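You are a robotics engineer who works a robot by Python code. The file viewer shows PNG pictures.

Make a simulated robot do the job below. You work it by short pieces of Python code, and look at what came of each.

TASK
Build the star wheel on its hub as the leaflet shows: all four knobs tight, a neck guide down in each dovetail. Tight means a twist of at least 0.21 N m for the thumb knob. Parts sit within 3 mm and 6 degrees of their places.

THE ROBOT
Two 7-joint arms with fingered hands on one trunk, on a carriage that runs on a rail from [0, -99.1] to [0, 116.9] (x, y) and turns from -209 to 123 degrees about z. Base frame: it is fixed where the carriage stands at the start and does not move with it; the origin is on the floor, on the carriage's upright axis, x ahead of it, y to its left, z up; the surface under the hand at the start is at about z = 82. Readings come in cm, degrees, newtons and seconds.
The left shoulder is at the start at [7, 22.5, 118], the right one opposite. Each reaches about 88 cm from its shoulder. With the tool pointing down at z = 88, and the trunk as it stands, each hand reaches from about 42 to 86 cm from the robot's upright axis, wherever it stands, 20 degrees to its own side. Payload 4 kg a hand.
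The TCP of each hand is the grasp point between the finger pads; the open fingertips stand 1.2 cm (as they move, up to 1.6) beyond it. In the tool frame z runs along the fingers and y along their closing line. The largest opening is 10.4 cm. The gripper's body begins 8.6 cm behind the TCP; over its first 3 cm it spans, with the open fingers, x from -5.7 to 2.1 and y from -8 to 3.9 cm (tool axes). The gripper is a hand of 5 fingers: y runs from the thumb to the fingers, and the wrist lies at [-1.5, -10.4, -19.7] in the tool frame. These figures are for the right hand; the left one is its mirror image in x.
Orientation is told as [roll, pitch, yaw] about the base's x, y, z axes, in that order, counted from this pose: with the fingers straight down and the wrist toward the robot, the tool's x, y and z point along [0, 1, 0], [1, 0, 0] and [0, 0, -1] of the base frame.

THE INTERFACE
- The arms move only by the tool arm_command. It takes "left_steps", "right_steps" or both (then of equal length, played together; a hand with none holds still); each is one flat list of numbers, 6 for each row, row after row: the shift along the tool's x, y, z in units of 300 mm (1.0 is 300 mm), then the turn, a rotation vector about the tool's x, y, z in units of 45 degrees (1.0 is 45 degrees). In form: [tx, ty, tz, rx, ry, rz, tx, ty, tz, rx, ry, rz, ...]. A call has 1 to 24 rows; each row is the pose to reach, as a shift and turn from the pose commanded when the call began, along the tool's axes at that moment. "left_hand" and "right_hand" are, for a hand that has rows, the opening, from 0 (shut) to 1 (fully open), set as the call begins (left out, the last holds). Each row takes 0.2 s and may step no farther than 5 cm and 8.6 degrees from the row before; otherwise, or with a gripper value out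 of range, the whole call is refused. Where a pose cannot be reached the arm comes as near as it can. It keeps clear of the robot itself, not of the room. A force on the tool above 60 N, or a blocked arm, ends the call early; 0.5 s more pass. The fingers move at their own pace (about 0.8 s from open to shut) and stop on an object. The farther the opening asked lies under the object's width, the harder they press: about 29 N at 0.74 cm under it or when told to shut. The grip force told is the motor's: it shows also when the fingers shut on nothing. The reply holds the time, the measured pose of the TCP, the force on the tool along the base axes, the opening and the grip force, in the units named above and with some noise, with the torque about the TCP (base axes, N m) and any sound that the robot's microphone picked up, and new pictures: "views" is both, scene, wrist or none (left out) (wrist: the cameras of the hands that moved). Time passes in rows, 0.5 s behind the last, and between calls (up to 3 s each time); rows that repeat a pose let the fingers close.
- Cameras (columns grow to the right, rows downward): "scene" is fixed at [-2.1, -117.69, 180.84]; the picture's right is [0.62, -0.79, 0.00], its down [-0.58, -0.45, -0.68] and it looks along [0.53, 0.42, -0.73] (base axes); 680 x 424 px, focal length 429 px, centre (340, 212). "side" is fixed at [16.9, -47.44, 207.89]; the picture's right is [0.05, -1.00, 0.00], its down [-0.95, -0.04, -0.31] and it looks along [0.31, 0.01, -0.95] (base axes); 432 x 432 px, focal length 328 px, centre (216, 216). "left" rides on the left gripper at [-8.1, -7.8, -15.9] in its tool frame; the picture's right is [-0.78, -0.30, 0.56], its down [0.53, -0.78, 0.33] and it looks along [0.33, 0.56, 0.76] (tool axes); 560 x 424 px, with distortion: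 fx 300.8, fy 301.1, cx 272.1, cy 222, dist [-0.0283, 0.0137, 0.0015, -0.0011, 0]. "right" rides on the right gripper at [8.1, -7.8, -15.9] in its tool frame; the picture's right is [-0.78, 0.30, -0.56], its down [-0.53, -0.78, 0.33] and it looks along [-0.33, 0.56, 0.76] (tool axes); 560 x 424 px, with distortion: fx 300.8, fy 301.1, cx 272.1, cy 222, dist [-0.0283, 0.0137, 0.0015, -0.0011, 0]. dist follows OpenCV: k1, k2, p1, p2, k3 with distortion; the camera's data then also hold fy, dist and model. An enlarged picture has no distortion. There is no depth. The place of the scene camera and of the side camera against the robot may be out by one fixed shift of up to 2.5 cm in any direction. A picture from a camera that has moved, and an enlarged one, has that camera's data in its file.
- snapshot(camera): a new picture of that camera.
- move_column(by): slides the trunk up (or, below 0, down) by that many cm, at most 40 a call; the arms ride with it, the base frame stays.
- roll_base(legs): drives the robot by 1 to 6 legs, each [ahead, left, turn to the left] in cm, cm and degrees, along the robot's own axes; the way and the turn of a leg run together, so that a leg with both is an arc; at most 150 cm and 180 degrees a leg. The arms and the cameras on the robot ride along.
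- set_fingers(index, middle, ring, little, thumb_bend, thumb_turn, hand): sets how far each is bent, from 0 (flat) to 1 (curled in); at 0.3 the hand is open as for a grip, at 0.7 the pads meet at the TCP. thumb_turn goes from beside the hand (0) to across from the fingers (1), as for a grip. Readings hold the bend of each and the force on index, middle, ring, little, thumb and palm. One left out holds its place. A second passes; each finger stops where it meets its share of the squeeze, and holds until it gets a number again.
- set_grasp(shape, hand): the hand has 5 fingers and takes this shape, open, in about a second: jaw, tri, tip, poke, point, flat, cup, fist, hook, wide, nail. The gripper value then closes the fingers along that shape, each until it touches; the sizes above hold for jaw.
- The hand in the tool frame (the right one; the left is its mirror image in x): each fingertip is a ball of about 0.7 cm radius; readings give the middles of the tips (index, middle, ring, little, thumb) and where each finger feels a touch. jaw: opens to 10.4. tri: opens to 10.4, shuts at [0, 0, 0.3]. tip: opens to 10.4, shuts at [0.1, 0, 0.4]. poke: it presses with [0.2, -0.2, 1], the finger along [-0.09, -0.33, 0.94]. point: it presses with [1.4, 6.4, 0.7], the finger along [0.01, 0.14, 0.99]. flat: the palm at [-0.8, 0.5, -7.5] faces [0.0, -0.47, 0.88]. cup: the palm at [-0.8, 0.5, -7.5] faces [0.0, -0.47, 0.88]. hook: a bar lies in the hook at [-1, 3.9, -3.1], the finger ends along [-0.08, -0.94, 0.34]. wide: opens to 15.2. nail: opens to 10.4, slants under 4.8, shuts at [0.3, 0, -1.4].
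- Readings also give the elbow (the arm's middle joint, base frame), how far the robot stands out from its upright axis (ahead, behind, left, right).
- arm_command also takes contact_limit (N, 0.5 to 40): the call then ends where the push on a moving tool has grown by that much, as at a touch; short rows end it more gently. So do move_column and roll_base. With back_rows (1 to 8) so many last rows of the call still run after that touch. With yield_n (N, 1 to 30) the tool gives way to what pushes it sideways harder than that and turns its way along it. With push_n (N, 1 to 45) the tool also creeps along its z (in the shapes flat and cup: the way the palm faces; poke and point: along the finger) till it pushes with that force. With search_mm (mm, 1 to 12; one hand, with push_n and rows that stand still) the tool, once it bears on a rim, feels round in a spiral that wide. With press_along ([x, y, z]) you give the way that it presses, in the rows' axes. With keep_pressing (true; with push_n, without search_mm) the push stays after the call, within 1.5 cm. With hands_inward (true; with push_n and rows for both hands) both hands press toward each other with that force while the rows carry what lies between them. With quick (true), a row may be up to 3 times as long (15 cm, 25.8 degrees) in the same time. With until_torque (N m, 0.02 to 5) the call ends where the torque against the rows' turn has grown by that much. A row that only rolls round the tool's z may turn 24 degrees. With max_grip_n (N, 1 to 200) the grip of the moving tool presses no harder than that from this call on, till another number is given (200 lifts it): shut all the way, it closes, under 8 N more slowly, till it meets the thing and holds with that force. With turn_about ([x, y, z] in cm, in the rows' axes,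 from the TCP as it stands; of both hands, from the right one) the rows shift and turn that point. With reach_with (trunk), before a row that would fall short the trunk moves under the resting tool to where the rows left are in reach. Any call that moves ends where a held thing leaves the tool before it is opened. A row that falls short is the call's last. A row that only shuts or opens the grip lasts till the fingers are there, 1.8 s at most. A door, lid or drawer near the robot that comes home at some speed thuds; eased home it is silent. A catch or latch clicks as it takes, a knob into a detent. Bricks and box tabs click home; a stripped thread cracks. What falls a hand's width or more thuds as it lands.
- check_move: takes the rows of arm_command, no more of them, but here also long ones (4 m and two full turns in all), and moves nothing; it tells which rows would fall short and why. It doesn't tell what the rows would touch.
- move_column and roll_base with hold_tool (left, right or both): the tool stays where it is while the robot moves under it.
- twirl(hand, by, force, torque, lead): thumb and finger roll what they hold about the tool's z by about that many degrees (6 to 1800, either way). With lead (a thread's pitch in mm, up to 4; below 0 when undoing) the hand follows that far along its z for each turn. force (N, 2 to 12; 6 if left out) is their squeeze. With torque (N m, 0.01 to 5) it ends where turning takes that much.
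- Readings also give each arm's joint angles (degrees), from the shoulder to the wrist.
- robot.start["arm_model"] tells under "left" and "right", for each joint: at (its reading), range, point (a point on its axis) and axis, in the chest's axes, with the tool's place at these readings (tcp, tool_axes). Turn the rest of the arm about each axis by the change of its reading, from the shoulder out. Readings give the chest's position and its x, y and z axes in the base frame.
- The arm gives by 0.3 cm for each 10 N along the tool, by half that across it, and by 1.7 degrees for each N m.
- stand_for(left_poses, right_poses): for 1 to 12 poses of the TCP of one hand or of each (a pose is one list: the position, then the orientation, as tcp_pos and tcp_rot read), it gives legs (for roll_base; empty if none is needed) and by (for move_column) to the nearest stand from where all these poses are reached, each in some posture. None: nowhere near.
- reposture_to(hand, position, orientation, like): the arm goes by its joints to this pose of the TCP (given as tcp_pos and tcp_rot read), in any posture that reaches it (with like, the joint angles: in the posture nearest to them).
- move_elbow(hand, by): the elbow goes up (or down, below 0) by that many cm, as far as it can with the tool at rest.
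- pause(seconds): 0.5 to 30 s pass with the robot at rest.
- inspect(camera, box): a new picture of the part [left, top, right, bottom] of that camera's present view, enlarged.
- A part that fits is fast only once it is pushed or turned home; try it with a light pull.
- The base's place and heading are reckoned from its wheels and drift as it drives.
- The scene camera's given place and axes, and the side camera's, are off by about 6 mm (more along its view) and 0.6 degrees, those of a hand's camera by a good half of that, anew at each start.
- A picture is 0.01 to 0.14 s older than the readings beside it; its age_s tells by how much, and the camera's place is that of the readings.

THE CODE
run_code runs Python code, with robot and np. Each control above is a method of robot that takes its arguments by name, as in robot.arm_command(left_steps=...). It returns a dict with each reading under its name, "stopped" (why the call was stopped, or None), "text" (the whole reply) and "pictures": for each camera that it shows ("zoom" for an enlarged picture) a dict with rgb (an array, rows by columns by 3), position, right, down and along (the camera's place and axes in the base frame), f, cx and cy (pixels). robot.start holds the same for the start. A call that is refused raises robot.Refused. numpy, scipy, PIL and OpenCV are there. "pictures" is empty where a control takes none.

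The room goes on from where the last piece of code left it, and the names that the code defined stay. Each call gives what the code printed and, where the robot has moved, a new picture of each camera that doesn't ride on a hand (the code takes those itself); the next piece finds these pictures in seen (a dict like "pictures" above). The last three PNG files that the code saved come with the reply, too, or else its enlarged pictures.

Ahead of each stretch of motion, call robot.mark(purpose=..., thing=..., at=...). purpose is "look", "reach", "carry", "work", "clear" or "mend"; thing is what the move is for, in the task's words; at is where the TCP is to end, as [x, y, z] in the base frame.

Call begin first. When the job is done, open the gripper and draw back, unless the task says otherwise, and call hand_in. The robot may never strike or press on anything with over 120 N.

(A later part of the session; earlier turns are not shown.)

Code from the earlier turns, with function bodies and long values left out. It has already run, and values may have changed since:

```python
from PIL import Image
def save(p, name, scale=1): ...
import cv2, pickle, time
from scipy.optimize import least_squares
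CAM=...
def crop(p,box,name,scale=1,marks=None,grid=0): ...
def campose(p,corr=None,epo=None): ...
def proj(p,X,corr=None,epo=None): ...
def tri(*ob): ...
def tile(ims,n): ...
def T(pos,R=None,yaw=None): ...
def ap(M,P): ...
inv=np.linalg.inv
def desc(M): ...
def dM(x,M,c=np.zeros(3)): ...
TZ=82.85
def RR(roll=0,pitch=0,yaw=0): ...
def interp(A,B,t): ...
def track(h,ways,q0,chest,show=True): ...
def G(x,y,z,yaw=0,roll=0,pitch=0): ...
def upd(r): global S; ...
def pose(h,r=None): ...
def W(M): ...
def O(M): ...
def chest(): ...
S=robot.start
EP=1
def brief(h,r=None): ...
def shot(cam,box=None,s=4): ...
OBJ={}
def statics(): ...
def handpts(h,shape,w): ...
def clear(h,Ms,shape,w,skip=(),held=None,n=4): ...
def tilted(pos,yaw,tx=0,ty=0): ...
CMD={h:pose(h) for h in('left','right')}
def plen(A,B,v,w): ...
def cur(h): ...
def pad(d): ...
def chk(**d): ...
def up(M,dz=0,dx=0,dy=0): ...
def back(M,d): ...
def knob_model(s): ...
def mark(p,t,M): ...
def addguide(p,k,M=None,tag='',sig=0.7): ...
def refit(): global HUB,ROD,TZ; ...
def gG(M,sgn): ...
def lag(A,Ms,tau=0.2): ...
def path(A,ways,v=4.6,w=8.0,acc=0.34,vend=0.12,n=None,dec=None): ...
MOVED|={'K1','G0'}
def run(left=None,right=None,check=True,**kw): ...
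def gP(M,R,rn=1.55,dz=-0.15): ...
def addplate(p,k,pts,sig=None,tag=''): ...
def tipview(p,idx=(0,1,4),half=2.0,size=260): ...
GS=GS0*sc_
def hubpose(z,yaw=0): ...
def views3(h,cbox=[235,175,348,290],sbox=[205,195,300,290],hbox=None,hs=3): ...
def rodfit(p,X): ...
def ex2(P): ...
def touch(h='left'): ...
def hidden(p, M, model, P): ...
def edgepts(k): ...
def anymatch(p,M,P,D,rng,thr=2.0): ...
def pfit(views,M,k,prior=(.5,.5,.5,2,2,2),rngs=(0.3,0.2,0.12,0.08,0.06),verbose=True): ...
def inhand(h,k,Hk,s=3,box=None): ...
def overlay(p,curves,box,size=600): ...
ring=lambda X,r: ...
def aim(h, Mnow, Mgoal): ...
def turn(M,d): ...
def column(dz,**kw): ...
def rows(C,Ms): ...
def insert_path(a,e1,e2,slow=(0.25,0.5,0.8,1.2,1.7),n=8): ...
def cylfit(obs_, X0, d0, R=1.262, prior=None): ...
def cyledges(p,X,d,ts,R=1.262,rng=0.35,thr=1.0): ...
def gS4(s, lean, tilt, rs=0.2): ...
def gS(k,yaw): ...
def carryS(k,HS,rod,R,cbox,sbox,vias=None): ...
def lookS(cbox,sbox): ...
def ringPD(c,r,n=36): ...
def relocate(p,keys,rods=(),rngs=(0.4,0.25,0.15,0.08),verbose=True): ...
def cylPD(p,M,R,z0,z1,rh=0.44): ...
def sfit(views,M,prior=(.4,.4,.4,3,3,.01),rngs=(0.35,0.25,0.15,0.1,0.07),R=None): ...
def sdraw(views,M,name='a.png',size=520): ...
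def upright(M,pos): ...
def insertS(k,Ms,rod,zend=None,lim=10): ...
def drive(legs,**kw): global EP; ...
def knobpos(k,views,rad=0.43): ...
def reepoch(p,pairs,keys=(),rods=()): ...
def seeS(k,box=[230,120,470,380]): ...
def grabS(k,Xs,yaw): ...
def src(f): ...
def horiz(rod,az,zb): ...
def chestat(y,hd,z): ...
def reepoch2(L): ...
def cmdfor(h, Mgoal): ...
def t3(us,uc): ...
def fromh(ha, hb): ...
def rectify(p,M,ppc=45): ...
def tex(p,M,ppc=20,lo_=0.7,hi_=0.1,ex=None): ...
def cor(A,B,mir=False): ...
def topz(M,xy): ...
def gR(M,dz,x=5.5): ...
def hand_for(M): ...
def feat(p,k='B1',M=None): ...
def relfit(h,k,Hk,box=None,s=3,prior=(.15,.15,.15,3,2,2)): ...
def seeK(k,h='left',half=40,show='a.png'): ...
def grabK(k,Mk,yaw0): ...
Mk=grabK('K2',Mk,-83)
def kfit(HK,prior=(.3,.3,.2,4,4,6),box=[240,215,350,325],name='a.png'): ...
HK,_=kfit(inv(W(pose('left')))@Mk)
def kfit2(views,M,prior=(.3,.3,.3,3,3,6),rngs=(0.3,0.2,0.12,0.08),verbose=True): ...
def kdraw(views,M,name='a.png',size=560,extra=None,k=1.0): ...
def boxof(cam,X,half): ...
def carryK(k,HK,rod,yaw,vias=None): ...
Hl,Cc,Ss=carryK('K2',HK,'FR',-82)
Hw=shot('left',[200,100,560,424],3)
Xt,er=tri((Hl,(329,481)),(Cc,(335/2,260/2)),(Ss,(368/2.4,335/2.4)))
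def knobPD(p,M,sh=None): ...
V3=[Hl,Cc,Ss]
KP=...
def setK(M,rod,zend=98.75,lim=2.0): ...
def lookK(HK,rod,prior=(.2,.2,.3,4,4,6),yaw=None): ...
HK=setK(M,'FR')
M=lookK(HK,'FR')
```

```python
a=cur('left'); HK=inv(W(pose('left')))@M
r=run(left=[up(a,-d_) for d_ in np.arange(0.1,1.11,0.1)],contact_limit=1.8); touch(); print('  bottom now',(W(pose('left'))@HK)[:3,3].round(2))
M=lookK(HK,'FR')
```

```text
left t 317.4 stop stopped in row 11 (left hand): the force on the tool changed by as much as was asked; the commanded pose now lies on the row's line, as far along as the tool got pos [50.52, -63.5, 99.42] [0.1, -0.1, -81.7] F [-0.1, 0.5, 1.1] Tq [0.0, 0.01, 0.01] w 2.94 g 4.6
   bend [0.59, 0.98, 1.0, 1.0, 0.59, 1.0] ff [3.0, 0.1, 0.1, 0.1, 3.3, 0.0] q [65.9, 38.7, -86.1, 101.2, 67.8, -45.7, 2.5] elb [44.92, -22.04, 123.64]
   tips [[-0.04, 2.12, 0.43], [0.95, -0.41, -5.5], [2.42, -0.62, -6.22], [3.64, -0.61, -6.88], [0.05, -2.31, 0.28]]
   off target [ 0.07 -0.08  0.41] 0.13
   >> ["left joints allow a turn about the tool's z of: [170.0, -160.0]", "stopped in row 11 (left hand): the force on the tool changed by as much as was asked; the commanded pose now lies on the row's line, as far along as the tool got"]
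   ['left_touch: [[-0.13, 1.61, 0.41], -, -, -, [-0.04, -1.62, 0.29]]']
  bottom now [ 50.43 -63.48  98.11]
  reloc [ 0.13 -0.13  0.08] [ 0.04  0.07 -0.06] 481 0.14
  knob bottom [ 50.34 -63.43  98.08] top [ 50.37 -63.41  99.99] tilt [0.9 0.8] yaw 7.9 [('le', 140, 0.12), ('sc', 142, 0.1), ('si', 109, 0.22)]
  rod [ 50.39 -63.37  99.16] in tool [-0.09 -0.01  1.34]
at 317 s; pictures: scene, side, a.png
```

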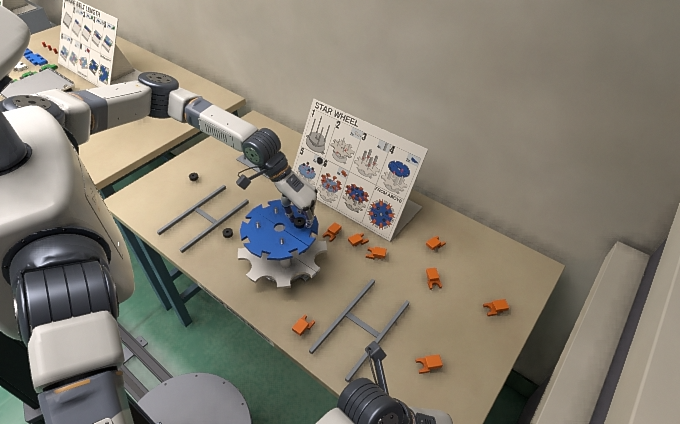

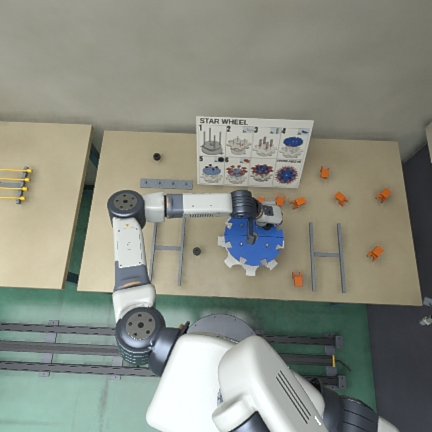

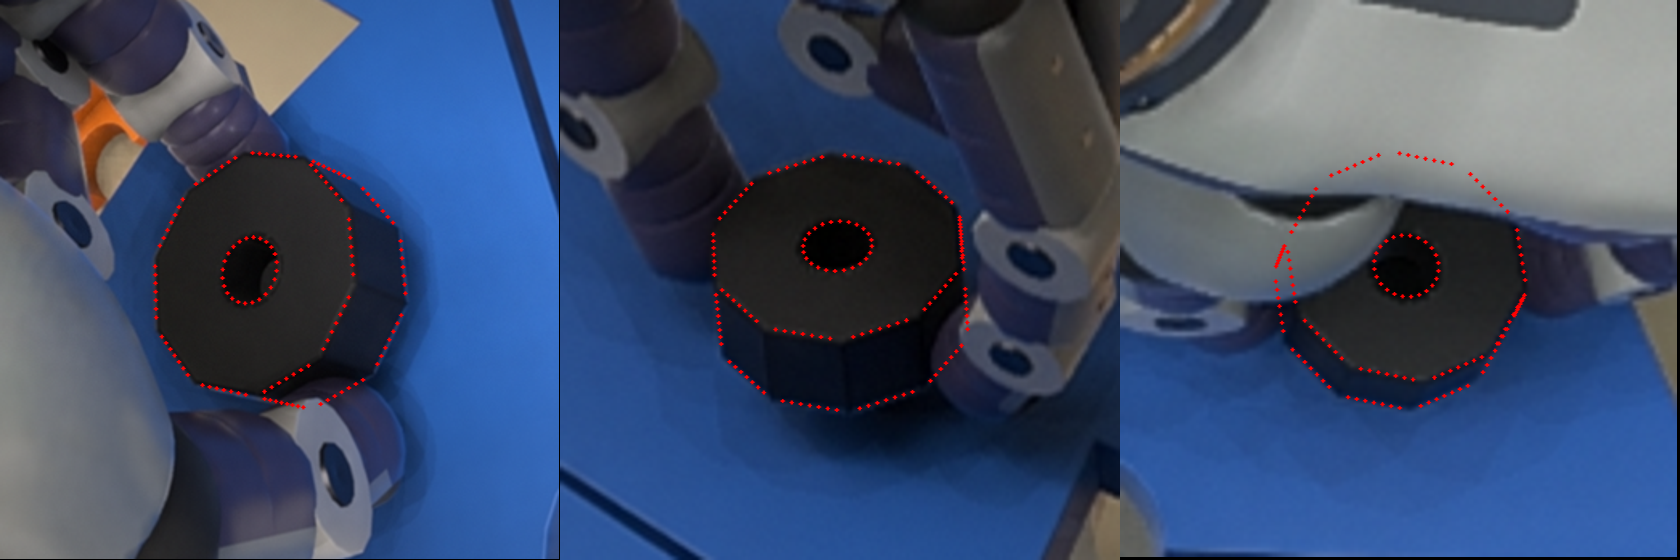

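```python
mark('work','knob',up(cur('left'),-0.5))
def tw(**kw):
    r=upd(robot.twirl(hand='left',**kw)); CMD['left']=pose('left'); brief('left')
    print([l for l in r['text'].split('\n') if not l.startswith(('left_','right_','time','trunk travel','robot x','stands out','chest '))]); return r
r=tw(by=360,force=6,torque=0.28,lead=1.25)
def lookK2(M,rod):
    Hl=shot('left',[200,100,560,424],3); relocate(Hl,['B1','B2'],[])
    Cc=shot('scene',boxof('scene',ROD[rod],30),6); Ss=shot('side',boxof('side',ROD[rod],24),6); V3=[Hl,Cc,Ss]
    best=None
    for y_ in (0,12,24):
        N=kfit2(V3,T(M[:3,3],yaw=y_),prior=(.15,.15,.4,2,2,10),rngs=(0.4,0.3,0.2,0.12,0.08),verbose=False)
        P,D,_=knobPD(Hl,N); i,q,n=anymatch(Hl,N,P,D,5,0.8); sc=(np.abs(((proj(Hl,ap(N,P[i]))-q)*n).sum(1))<1).sum()
        if best is None or sc>best[0]: best=(sc,N)
    N=kfit2(V3,best[1],rngs=(0.1,0.08)); kdraw(V3,N,k=1.1); print('  in tool',(inv(W(pose('left')))@N)[:3,3].round(2)); return N
M=lookK2(up(M,-0.1),'FR')
```

```text
left t 337.9 stop None pos [50.48, -63.5, 99.19] [0.1, -0.1, -81.7] F [0.8, -0.1, -0.1] Tq [0.0, 0.01, -0.01] w 3.72 g 0.0
   bend [0.55, 0.93, 0.95, 0.97, 0.56, 1.0] ff [0.0, 0.1, 0.1, 0.1, 0.0, 0.1] q [65.8, 38.7, -86.2, 101.0, 67.8, -45.5, 2.3] elb [44.84, -21.58, 123.73]
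   tips [[-0.14, 2.61, 0.36], [0.79, -0.31, -4.68], [2.39, -0.69, -5.53], [3.57, -0.75, -6.23], [0.06, -2.76, 0.26]]
['fingers rolled: 357.0', 'strokes: 10']
  reloc [ 0.02 -0.15  0.13] [-0.02 -0.02 -0.02] 474 0.13
  knob bottom [ 50.34 -63.42  97.92] top [ 50.36 -63.4   99.83] tilt [0.7 0.7] yaw -5.5 [('le', 138, 0.13), ('sc', 142, 0.1), ('si', 122, 0.13)]
  in tool [-0.05 -0.02  1.27]
at 338 s; pictures: scene, side, a.png
```

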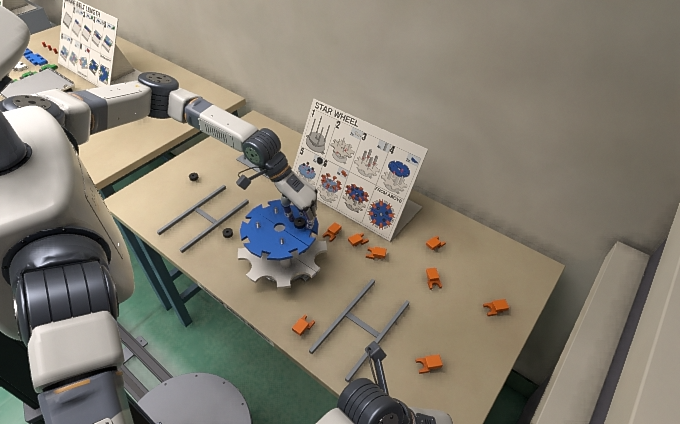

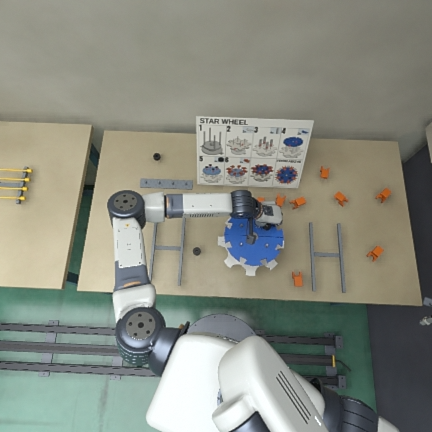

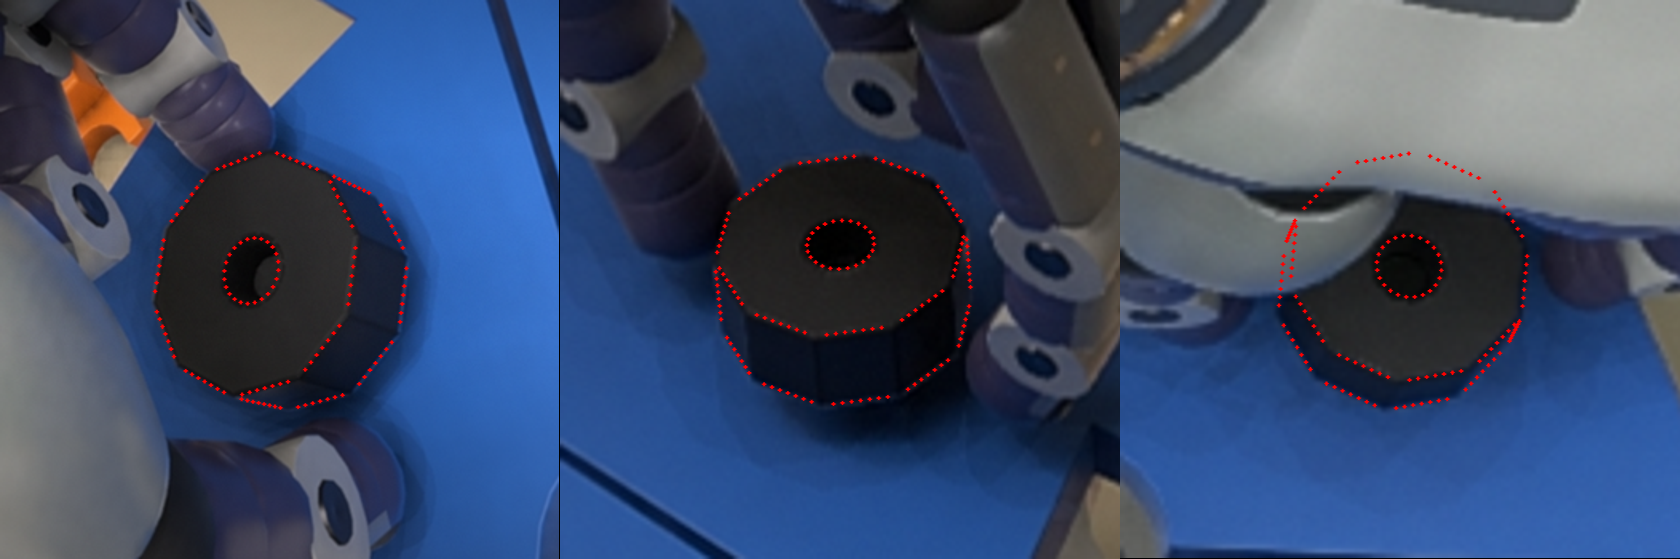

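```python
r=tw(by=1440,force=6,torque=0.28,lead=1.25)
M=lookK2(up(M,-0.3),'FR')
```

```text
left t 399.5 stop None pos [50.39, -63.51, 98.99] [0.1, -0.2, -81.7] F [0.5, 0.2, -0.2] Tq [-0.02, -0.01, -0.01] w 2.24 g 0.0
   bend [0.58, 0.95, 0.97, 0.99, 0.66, 1.0] ff [0.1, 0.1, 0.0, 0.1, 0.0, 0.0] q [65.5, 38.6, -86.2, 100.8, 67.6, -45.3, 2.2] elb [44.84, -22.1, 123.69]
   tips [[-1.03, 2.2, 0.51], [0.73, -0.41, -5.02], [2.51, -0.61, -5.99], [3.6, -0.7, -6.52], [0.96, -2.2, 0.41]]
['fingers rolled: 1099.0', 'strokes: 30']
  reloc [ 0.01 -0.2   0.08] [ 0.06  0.07 -0.01] 479 0.11
  knob bottom [ 50.34 -63.42  97.56] top [ 50.36 -63.41  99.48] tilt [0.6 0.4] yaw 8.4 [('le', 138, 0.11), ('sc', 141, 0.18), ('si', 123, 0.19)]
  in tool [ 0.04 -0.02  1.43]
at 400 s; pictures: scene, side, a.png
```

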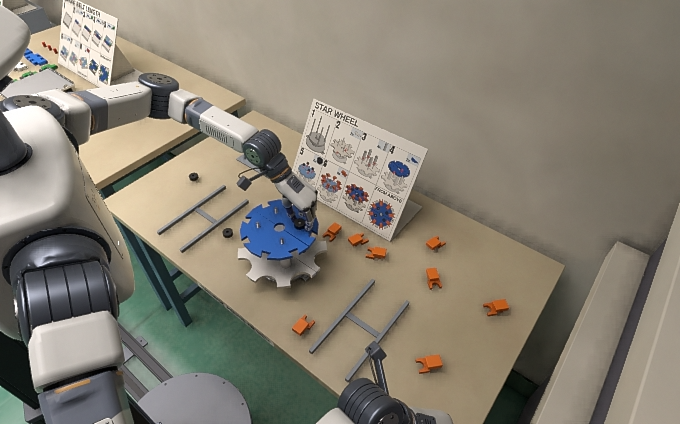

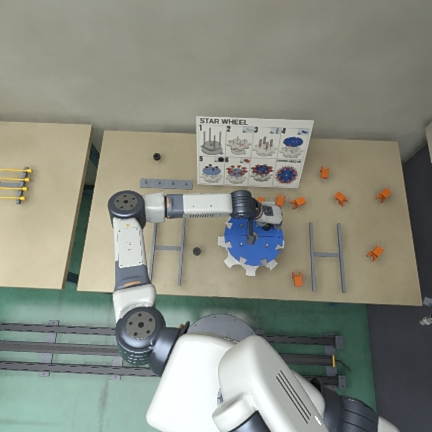

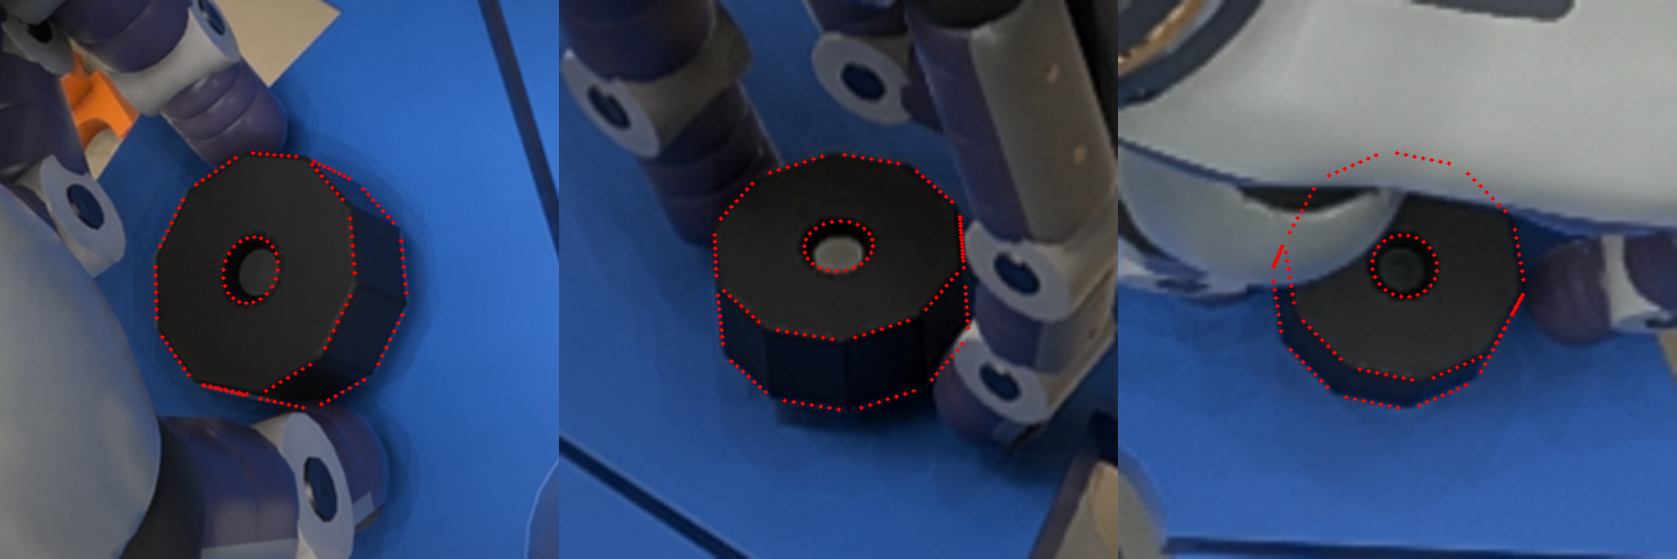

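```python
r=tw(by=540,force=6,torque=0.28,lead=1.25)
M=lookK2(M,'FR')
```

```text
left t 438.6 stop it turns too hard, or the strokes slip, at about 0.16 N m pos [52.49, -64.16, 98.68] [0.1, -1.0, -90.4] F [0.3, 1.1, 3.4] Tq [0.09, 0.04, 0.0] w 4.18 g 0.1
   bend [0.54, 0.93, 0.95, 0.97, 0.54, 1.0] ff [0.1, 0.0, 0.1, 0.0, 3.8, 0.1] q [64.6, 36.4, -83.1, 92.9, 80.8, -46.0, -19.0] elb [45.03, -23.08, 123.03]
   tips [[0.0, 2.69, 0.37], [0.88, -0.42, -4.74], [2.44, -0.76, -5.48], [3.75, -0.74, -6.11], [-0.03, -2.83, 0.37]]
['fingers rolled: 343.0', 'strokes: 10', 'stopped: it turns too hard, or the strokes slip, at about 0.16 N m']
  reloc [ 0.06  0.11 -0.17] [ 0.01  0.08 -0.01] 505 0.13
  knob bottom [ 50.35 -63.39  97.58] top [ 50.37 -63.4   99.5 ] tilt [ 0.3 -0.2] yaw 18.3 [('le', 138, 0.08), ('sc', 144, 0.18), ('si', 145, 0.13)]
  in tool [-2.05 -0.7   1.08]
at 439 s; pictures: scene, side, a.png
```

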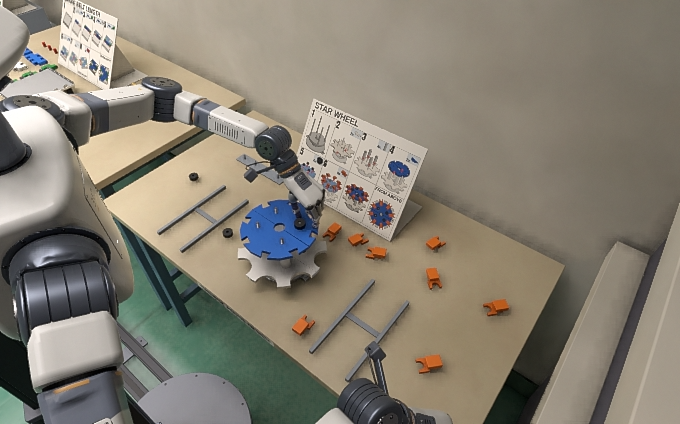

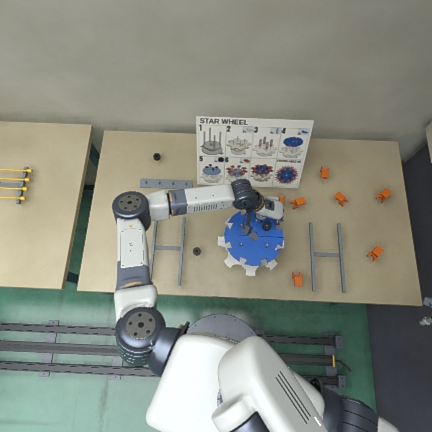

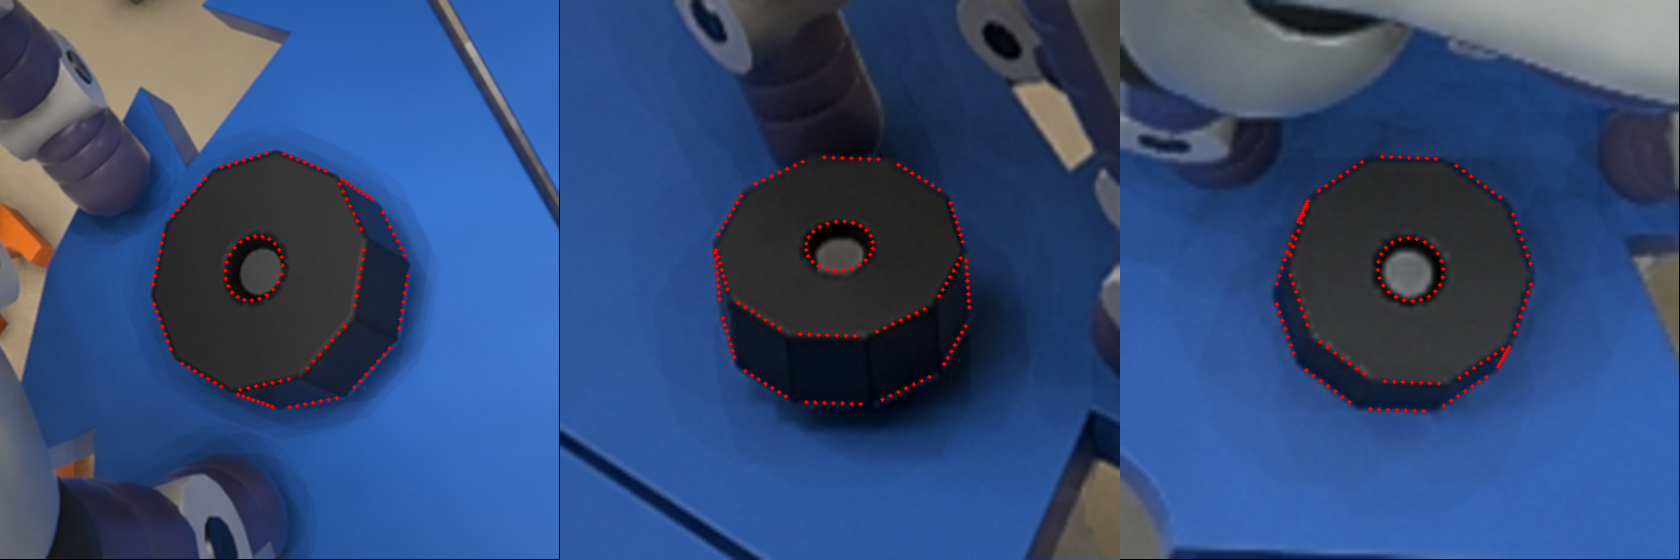

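```python
OBJ['K2']=T([*ROD['FR'][:2],97.57],yaw=18.3)
Cc=shot('scene',[230,180,340,290],6); Ss=shot('side',[205,195,305,285],6)
for k in ('B1','B2'): print(desc(OBJ[k])); OBJ[k]=pfit([Cc,Ss],OBJ[k],k)
for k in ('W1','W2'): print(desc(OBJ[k])); pfit([Cc,Ss],OBJ[k],k)
print(GS)
save(Cc,'b.png',1.4); save(Ss,'c.png',1.5)
for k,yw in (('K1',-71.4),('K1',-107.4),('K4',-51.7),('K4',-87.7)):
    g=G(*OBJ[k][:2,3],TZ+1.3,yw); print(k,yw,clear('left',[g],'tip',4.3,n=4,skip=('table',k))); track('left',[O(up(g,12)),O(g)],S['left_joint angles'],chest())
```

```text
[ 46.97 -59.11  97.57   0.08   0.12 179.08]
[ 46.95 -59.09  97.58   0.1    0.18 179.32] [('sc', 572, 0.09), ('si', 559, 0.12)] holes [[43.51, -63.44, 97.57], [43.61, -54.66, 97.56]]
[ 47.03 -59.02  97.54  -0.05  -0.24  -0.3 ]
[ 47.02 -59.05  97.53   0.03  -0.22  -0.11] [('sc', 424, 0.17), ('si', 451, 0.23)] holes [[50.42, -54.67, 97.54], [50.4, -63.45, 97.54]]
[ 47.02 -59.03  88.07   0.     0.     0.  ]
[ 46.96 -58.98  88.19   0.45   0.42  -0.18] [('sc', 226, 0.1), ('si', 221, 0.36)] holes [[50.36, -54.6, 88.19], [50.33, -63.38, 88.13]]
[  47.    -59.     88.05    0.      0.   -179.99]
[ 46.99 -58.99  88.06   0.06  -0.02 179.98] [('sc', 431, 0.11), ('si', 422, 0.12)] holes [[43.59, -63.38, 88.06], [43.6, -54.59, 88.05]]
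[ 1.755  1.352  2.274  0.911  1.256  3.758  1.678  1.049  3.302 -0.579  1.251  0.796]
K1 -71.4 [(1.74, 'rails', 0, [-0.1, -2.9, -0.4]), (4.04, 'W2', 0, [-0.6, 3.2, -3.7]), (4.33, 'W1', 0, [0.9, 3.4, -3.1]), (7.58, 'B1', 0, [-0.5, 2.3, -8.6])]
[ 43.72 -38.66  95.41   0.     0.   -71.33] [ 38.  81. -75. 125.  62. -28.  -2.] err 0.0 elbow [ 30.  -2. 130.]
[ 43.72 -38.66  83.41   0.     0.   -71.33] [ 25.  68. -75. 108.  54. -19.  -6.] err 0.0 elbow [ 31.  -5. 122.]
K1 -107.4 [(1.68, 'rails', 0, [-0.1, -2.9, -0.4]), (3.13, 'W2', 0, [2.6, 3.4, -3.1]), (3.48, 'W1', 0, [2.6, 3.4, -3.1]), (6.33, 'B2', 0, [4.0, 2.3, -8.6])]
[  43.72  -38.66   95.41    0.      0.   -107.33] [ 40.  74. -70. 114. 102. -48. -65.] err 0.0 elbow [ 33.  -4. 127.]
[  43.72  -38.66   83.41    0.      0.   -107.33] [ 26.  62. -65.  97.  98. -43. -77.] err 0.0 elbow [ 32.  -7. 120.]
K4 -51.7 [(8.33, 'rails', 0, [-0.3, 2.9, -1.5]), (11.58, 'pegs', 0, [2.6, 3.4, -3.1]), (29.07, 'leaf', 0, [0.9, 3.4, -3.1]), (29.1, 'leafbase', 0, [0.9, 3.4, -3.1])]
[ 53.72  -9.75  95.41   0.     0.   -51.63] [  85.   98. -122.   88.  140.  -33.  -79.] err 0.0 elbow [ 23.   2. 134.]
[ 53.72  -9.75  83.41   0.     0.   -51.63] [-22.  64.  -4.  71. 117. -41. -79.] err 0.0 elbow [ 21.  -2. 121.]
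K4 -87.7 [(7.8, 'rails', 0, [0.9, 3.4, -3.1]), (11.46, 'pegs', 0, [4.2, 2.2, -3.8]), (28.12, 'leaf', 0, [2.6, 3.4, -3.1]), (28.14, 'leafbase', 0, [2.6, 3.4, -3.1])]
[ 53.72  -9.75  95.41   0.     0.   -87.63] [  -5.   86.  -28.   73.  139.  -62. -107.] err 0.0 elbow [ 27.  -0. 132.]
[ 53.72  -9.75  83.41   0.     0.   -87.63] [   2.   59.  -11.   53.  107.  -74. -110.] err 0.0 elbow [ 27.  -5. 117.]
at 439 s; pictures: b.png, c.png
```

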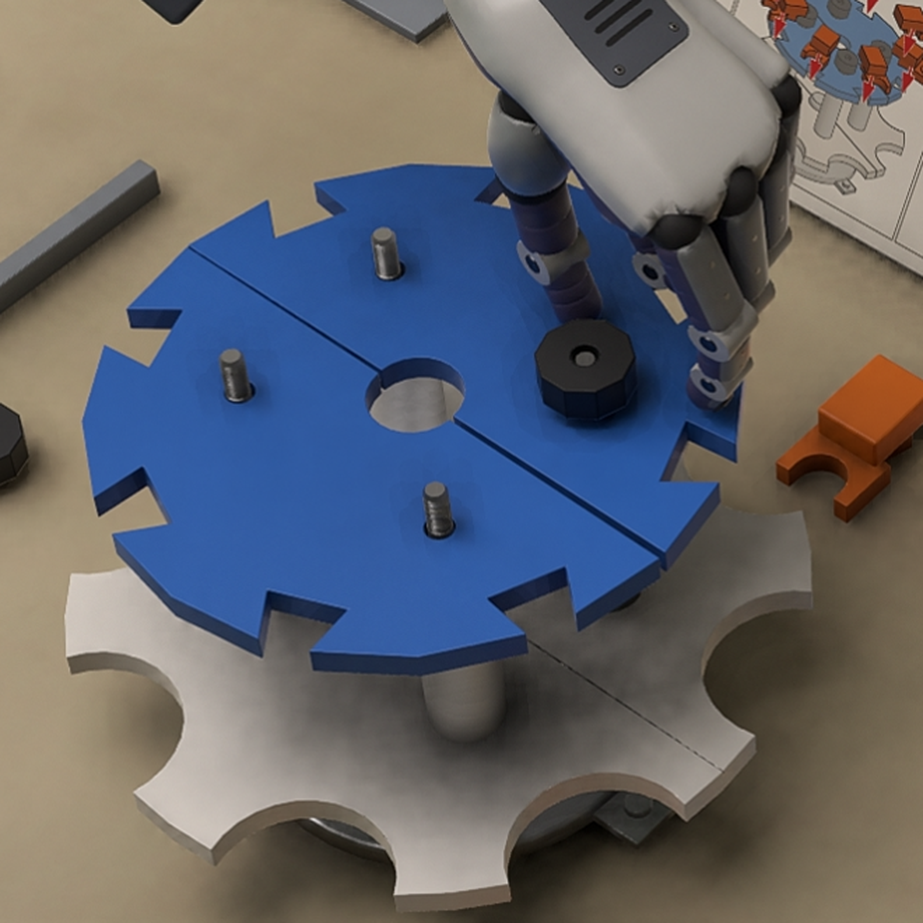

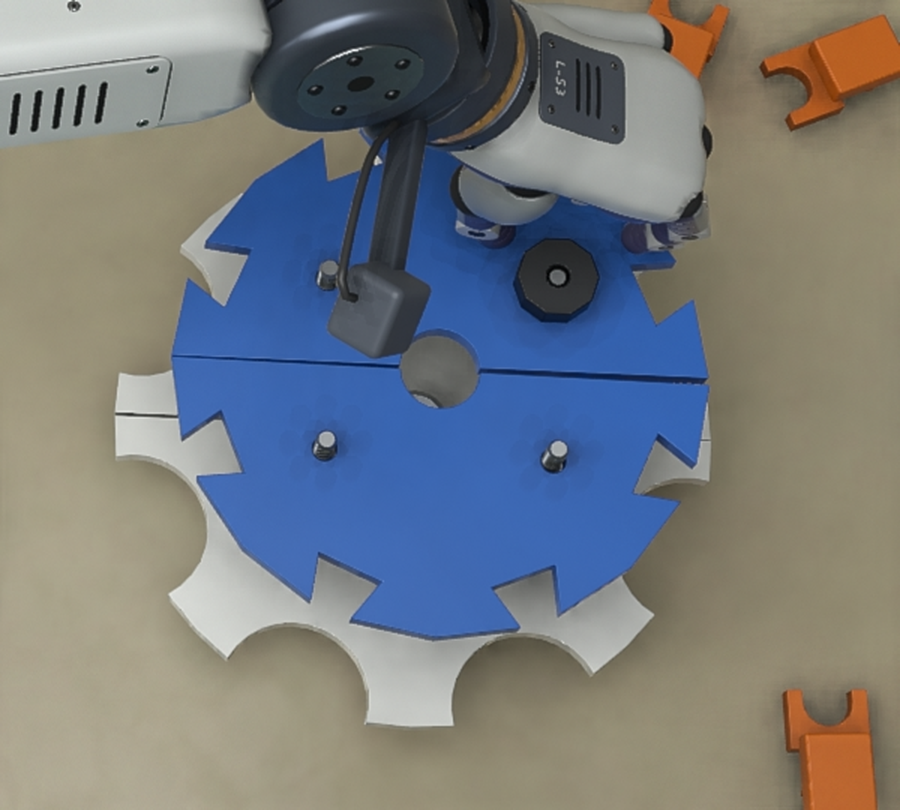

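```python
def toK(k,yaw0,vias):
    yw=desc(OBJ[k])[5]+18; yw=yw+36*round((yaw0-yw)/36)
    g=G(*OBJ[k][:2,3],TZ+1.7,yw); a=cur('left')
    pl=path(a,vias(a,g)+[g],v=4.4,acc=0.25,dec=0.13); cl=clear('left',lag(a,pl)[5:],'tip',4.5,n=5); print(len(pl),cl)
    assert min(c_[0] for c_ in cl if c_[1] not in(k,'table'))>0.6
    mark('reach','knob',g)
    r=run(left=pl,lw=0.44,quiet=True); print(r['left_tcp_pos'],r['left_contact_force'],r['left_finger forces'],r['left_gripper_width'],r['left_elbow'])
    assert np.linalg.norm(r['left_contact_force'])<3 and not r['stopped']
    p=shot('left',[235,215,355,335],6); M=kfit2([p],OBJ[k],prior=(.4,.4,.08,.2,.2,4),rngs=(0.5,0.3,0.2,0.12,0.08)); kdraw([p],M,k=1.2)
    print('  in tool',(inv(W(pose('left')))@M)[:3,3].round(2)); return M
def pinchK(k,M):
    a=cur('left'); Hk=inv(W(pose('left')))@M; g=a@T([Hk[0,3],Hk[1,3]+0.05,Hk[2,3]-1.5])
    r=run(left=[g,g],check=False,quiet=True)
    r=run(left=[g]*3,lw=0,max_grip_n=10,check=False); touch('left'); MOVED.add(k)
    assert 2.4<r['left_gripper_width']<3.2
    p=shot('left',[235,215,355,335],6); M=kfit2([p],M,prior=(.3,.3,.08,1,1,4)); HK=inv(W(pose('left')))@M; print('  in tool',HK[:3,3].round(2)); return HK
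Mk=toK('K1',-72,lambda a,g:[(up(a,4.5),2.5),(up(g,20,1,-2),6),(up(g,5),0.5)])
```

```text
16 [(0.69, 'K1', 27, [0.0, -3.0, 0.2]), (0.74, 'table', 30, [-0.1, 3.0, 0.4]), (1.7, 'rails', 30, [0.0, -3.0, 0.2]), (2.0, 'K2', 0, [-0.1, 3.0, 0.4]), (2.69, 'rodFR', 1, [-0.1, 3.0, 0.4])]
   >> ["left joints allow a turn about the tool's z of: [0.0, -170.0]"]
[43.65, -38.68, 83.49] [0.7, -0.5, 1.3] [0.0, 0.0, 0.0, 0.0, 0.0, 0.1] 4.61 [32.84, -5.27, 123.71]
  knob bottom [ 43.71 -38.6   82.08] top [ 43.72 -38.6   83.99] tilt [ 0. -0.] yaw 18.3 [('le', 145, 0.1)]
  in tool [0.12 0.02 1.42]
at 442 s; pictures: scene, side, a.png
```

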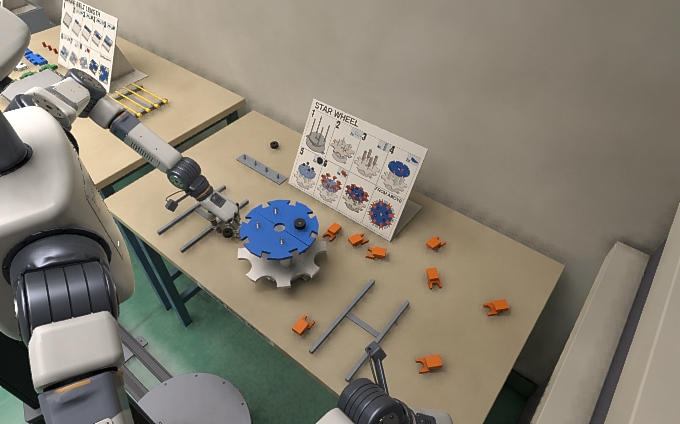

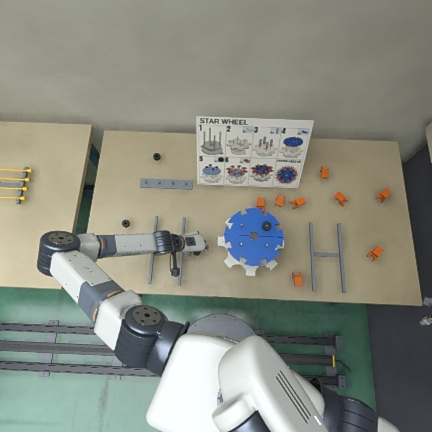

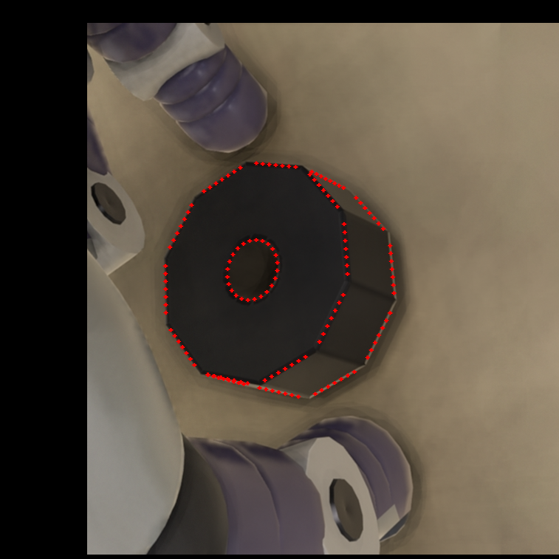

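```python
HK=pinchK('K1',Mk)
def carryK(k,HK,rod,yaw,vias=None):
    a=cur('left'); R=RR(0,0,yaw); hv=T(np.r_[ROD[rod][:2],HUB[2]+0.8]-R@HK[:3,3],R)
    pl=path(a,(vias(a,hv) if vias else [(up(a,hv[2,3]-a[2,3]+1.0),6)])+[(up(interp(a,hv,0.85),(hv[2,3]-a[2,3])*0.15+1.3),0.5),hv],v=4.2,acc=0.25,dec=0.2); cl=clear('left',lag(a,pl),'tip',3,held=(k,HK),skip=('table',)); print(len(pl),cl)
    mark('carry','knob',up(hv,-1.9))
    assert cl[0][0]>0.5
    r=run(left=pl); touch(); return lookK(HK,rod)
M=carryK('K1',HK,'NR',-71.4,lambda a,hv:[(up(a,hv[2,3]-a[2,3]+1.5,1.5,0),5)])
```

```text
>> ["left joints allow a turn about the tool's z of: [0.0, -170.0]"]
left t 443.9 stop None pos [43.79, -38.67, 83.67] [0.1, -0.4, -71.3] F [0.0, -0.1, -0.1] Tq [-0.02, -0.02, -0.02] w 2.86 g 6.5
   bend [0.58, 0.93, 0.95, 0.97, 0.58, 1.0] ff [1.0, 0.0, 0.0, 0.0, 0.9, 0.0] q [37.6, 69.1, -89.5, 107.9, 48.3, -14.9, 3.8] elb [33.18, -5.18, 123.83]
   tips [[0.03, 2.09, 0.43], [0.88, -0.42, -4.74], [2.44, -0.76, -5.48], [3.75, -0.74, -6.11], [0.03, -2.35, 0.32]]
   off target [-0.05  0.03 -0.12] 0.28
   >> ["left joints allow a turn about the tool's z of: [0.0, -170.0]"]
   ['left_touch: [[-0.14, 1.6, 0.37], -, -, -, [-0.2, -1.59, 0.32]]']
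  knob bottom [ 43.66 -38.72  82.  ] top [ 43.67 -38.71  83.91] tilt [0.2 0.2] yaw 19.9 [('le', 143, 0.08)]
  in tool [-0.11  0.09  1.67]
14 [(1.52, 'rodNR', 28, [-1.0, 1.3, 1.2]), (2.44, 'rails', 0, [0.0, -2.2, 0.2]), (2.48, 'rodNL', 21, [-0.1, -1.4, 1.2]), (2.92, 'B1', 31, [0.8, 1.3, 1.2])]
left t 447.2 stop None pos [43.75, -63.21, 101.68] [0.0, 0.2, -71.4] F [1.0, -0.2, 0.3] Tq [0.01, -0.03, -0.02] w 2.69 g 10.3
   bend [0.6, 1.0, 1.0, 1.0, 0.59, 1.0] ff [8.7, 0.0, 0.0, 0.0, 8.8, 0.0] q [61.5, 39.5, -82.6, 117.8, 47.7, -57.6, 30.8] elb [43.82, -21.17, 122.17]
   tips [[-0.08, 1.88, 0.36], [0.78, -0.33, -5.85], [2.49, -0.52, -6.66], [3.68, -0.44, -7.05], [0.05, -2.1, 0.34]]
   off target [-0.02  0.1   0.03] 0.21
   >> ["left joints allow a turn about the tool's z of: [200.0, -130.0]"]
   ['left_touch: [[-0.1, 1.48, 0.43], -, -, -, [-0.13, -1.59, 0.34]]']
  reloc [-0.1  -0.03  0.01] [ 0.18  0.05 -0.03] 460 0.17
  knob bottom [ 43.57 -63.21 100.1 ] top [ 43.58 -63.23 102.02] tilt [ 0.4 -0.5] yaw 18.4 [('le', 139, 0.11), ('sc', 140, 0.09), ('si', 90, 0.34)]
  rod [ 43.61 -63.35  99.22] in tool [-0.11  0.05  1.58]
at 447 s; pictures: scene, side, a.png
```

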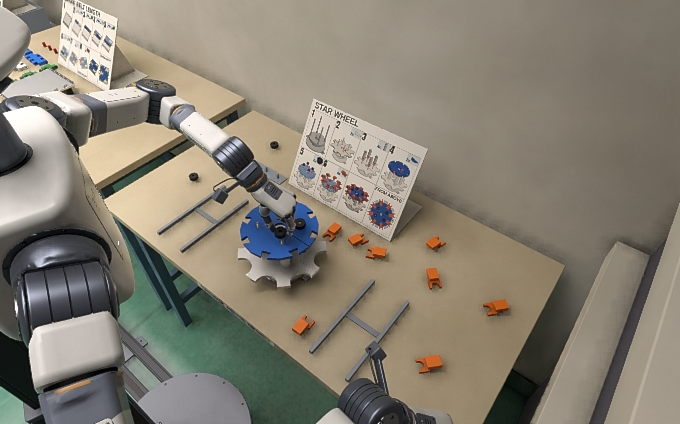

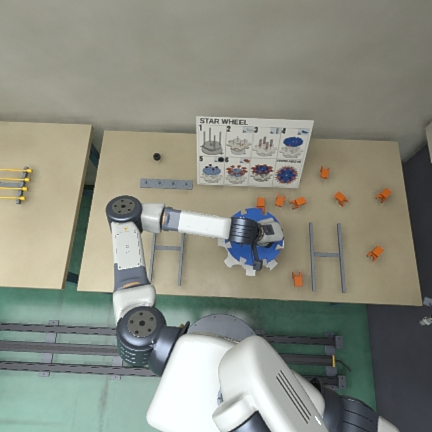

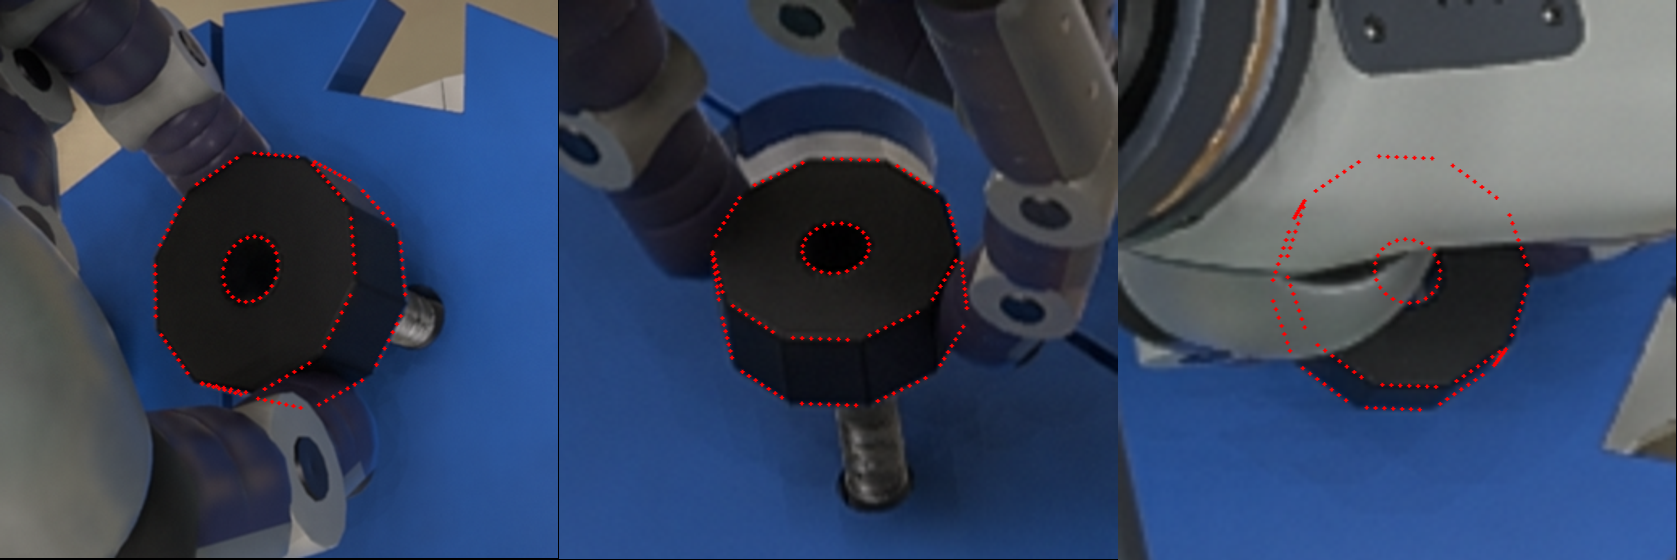

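```python
def setK(M,rod,zend=97.9,lim=2.2):
    a=cur('left'); Hm=W(pose('left')); d=ROD[rod][:2]+[-0.02,-0.02]-M[:2,3]; HK=inv(Hm)@M
    e=lambda z: T(Hm[:3,3]+[d[0],d[1],z-M[2,3]]+(a[:3,3]-Hm[:3,3])*[0.5,0.5,0],a[:3,:3])
    zs=[99.45,99.2,98.95,98.7,98.45,98.25,98.1,98.0,zend]
    pl=[interp(a,e(99.6),0.7)]+[e(z) for z in zs]
    mark('carry','knob',e(zend))
    r=run(left=pl,contact_limit=lim); touch(); print('  bottom now',(W(pose('left'))@HK)[:3,3].round(2)); return HK
HK=setK(M,'NR')
M=lookK(HK,'NR')
```

```text
left t 449.7 stop stopped in row 10 (left hand): the force on the tool changed by as much as was asked; the commanded pose now lies on the row's line, as far along as the tool got pos [43.85, -63.4, 99.69] [0.0, 0.0, -71.3] F [0.5, -0.6, 0.3] Tq [-0.02, -0.02, 0.02] w 2.72 g 10.5
   bend [0.6, 1.0, 1.0, 1.0, 0.59, 1.0] ff [9.2, 0.0, 0.0, 0.0, 8.7, 0.0] q [59.2, 38.9, -83.3, 116.0, 45.2, -55.6, 30.5] elb [43.55, -20.97, 120.88]
   tips [[-0.08, 1.88, 0.36], [0.78, -0.33, -5.85], [2.49, -0.52, -6.66], [3.68, -0.44, -7.05], [0.05, -2.1, 0.34]]
   off target [ 0.07 -0.    0.21] 0.09
   >> ["left joints allow a turn about the tool's z of: [200.0, -80.0]", "stopped in row 10 (left hand): the force on the tool changed by as much as was asked; the commanded pose now lies on the row's line, as far along as the tool got"]
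   ['left_touch: [[-0.17, 1.47, 0.39], -, -, -, [-0.14, -1.64, 0.33]]']
  bottom now [ 43.67 -63.41  98.11]
  reloc [-0.02 -0.17  0.  ] [ 0.01  0.15 -0.16] 411 0.16
  knob bottom [ 43.58 -63.42  98.08] top [ 43.58 -63.39  99.99] tilt [0.1 0.9] yaw 18.3 [('le', 141, 0.13), ('sc', 142, 0.18), ('si', 97, 0.34)]
  rod [ 43.61 -63.35  99.22] in tool [-0.21  0.04  1.61]
at 450 s; pictures: scene, side, a.png
```

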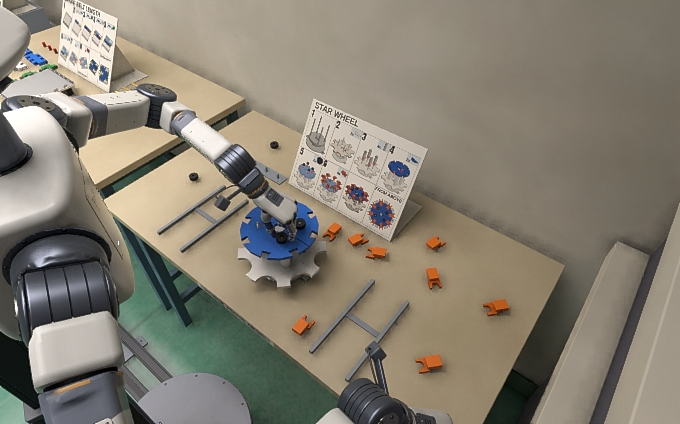

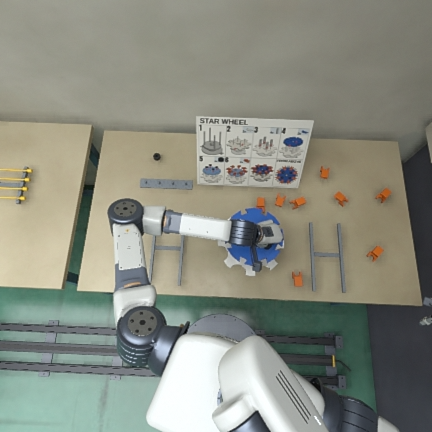

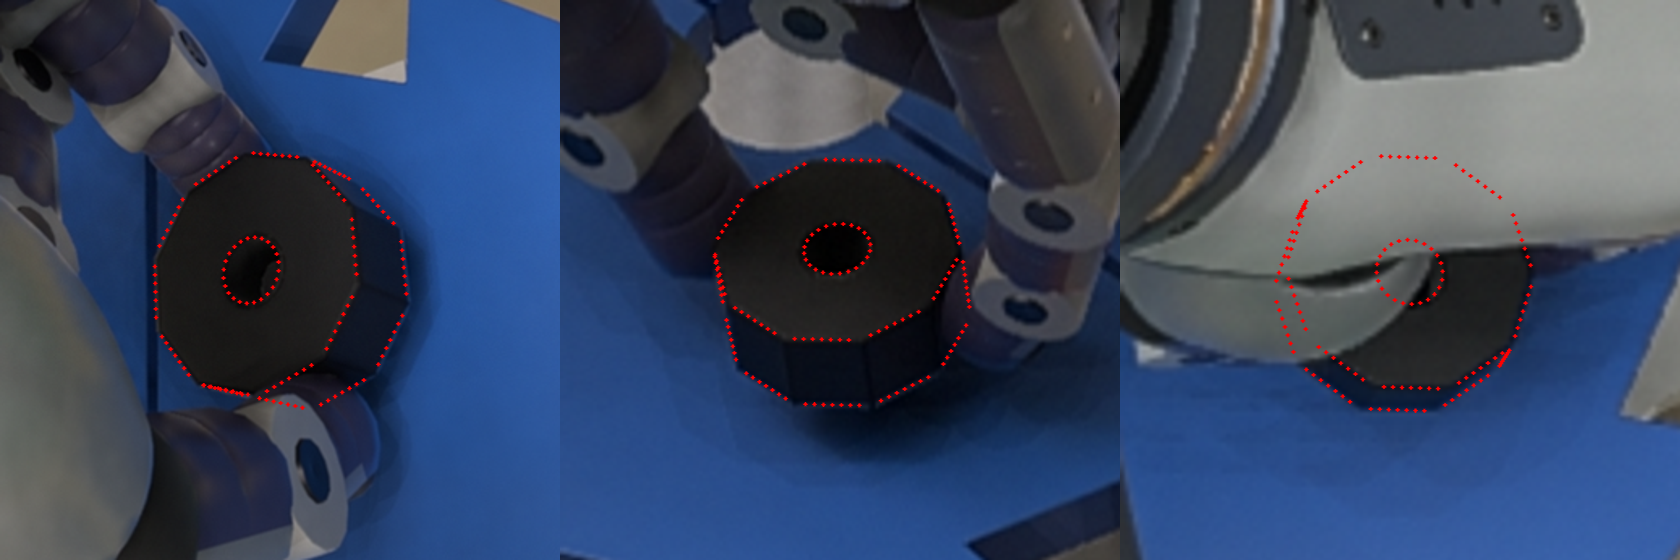

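```python
mark('work','knob',up(cur('left'),-0.5))
r=tw(by=1800,force=6,torque=0.07,lead=1.25)
M=lookK2(up(M,-0.35),'NR')
if not r['stopped'] and M[2,3]<97.95:
    r=tw(by=900,force=6,torque=0.07,lead=1.25)
    M=lookK2(T([*M[:2,3],97.58]),'NR')
```

```text
left t 507.0 stop the twist at the wrist rose to the torque asked for pos [43.87, -63.56, 99.18] [0.0, 0.1, -71.3] F [-1.4, -1.0, 0.5] Tq [0.03, -0.01, -0.02] w 2.95 g 0.1
   bend [0.59, 0.95, 0.98, 0.98, 0.63, 1.0] ff [0.1, 0.1, 0.0, 0.0, 0.0, 0.1] q [59.0, 38.8, -83.5, 115.6, 45.0, -55.3, 30.3] elb [43.39, -21.07, 120.81]
   tips [[-1.16, 2.11, 0.37], [0.87, -0.24, -5.01], [2.52, -0.59, -5.89], [3.69, -0.6, -6.39], [1.09, -2.19, 0.31]]
['fingers rolled: 1088.0', 'strokes: 29', 'stopped: the twist at the wrist rose to the torque asked for']
  reloc [-0.03 -0.21  0.06] [-0.12  0.04 -0.12] 391 0.14
  knob bottom [ 43.54 -63.41  97.55] top [ 43.58 -63.39  99.47] tilt [1.  0.7] yaw 0.4 [('le', 145, 0.14), ('sc', 137, 0.17), ('si', 99, 0.24)]
  in tool [-0.2  -0.14  1.63]
at 507 s; pictures: scene, side, a.png
```

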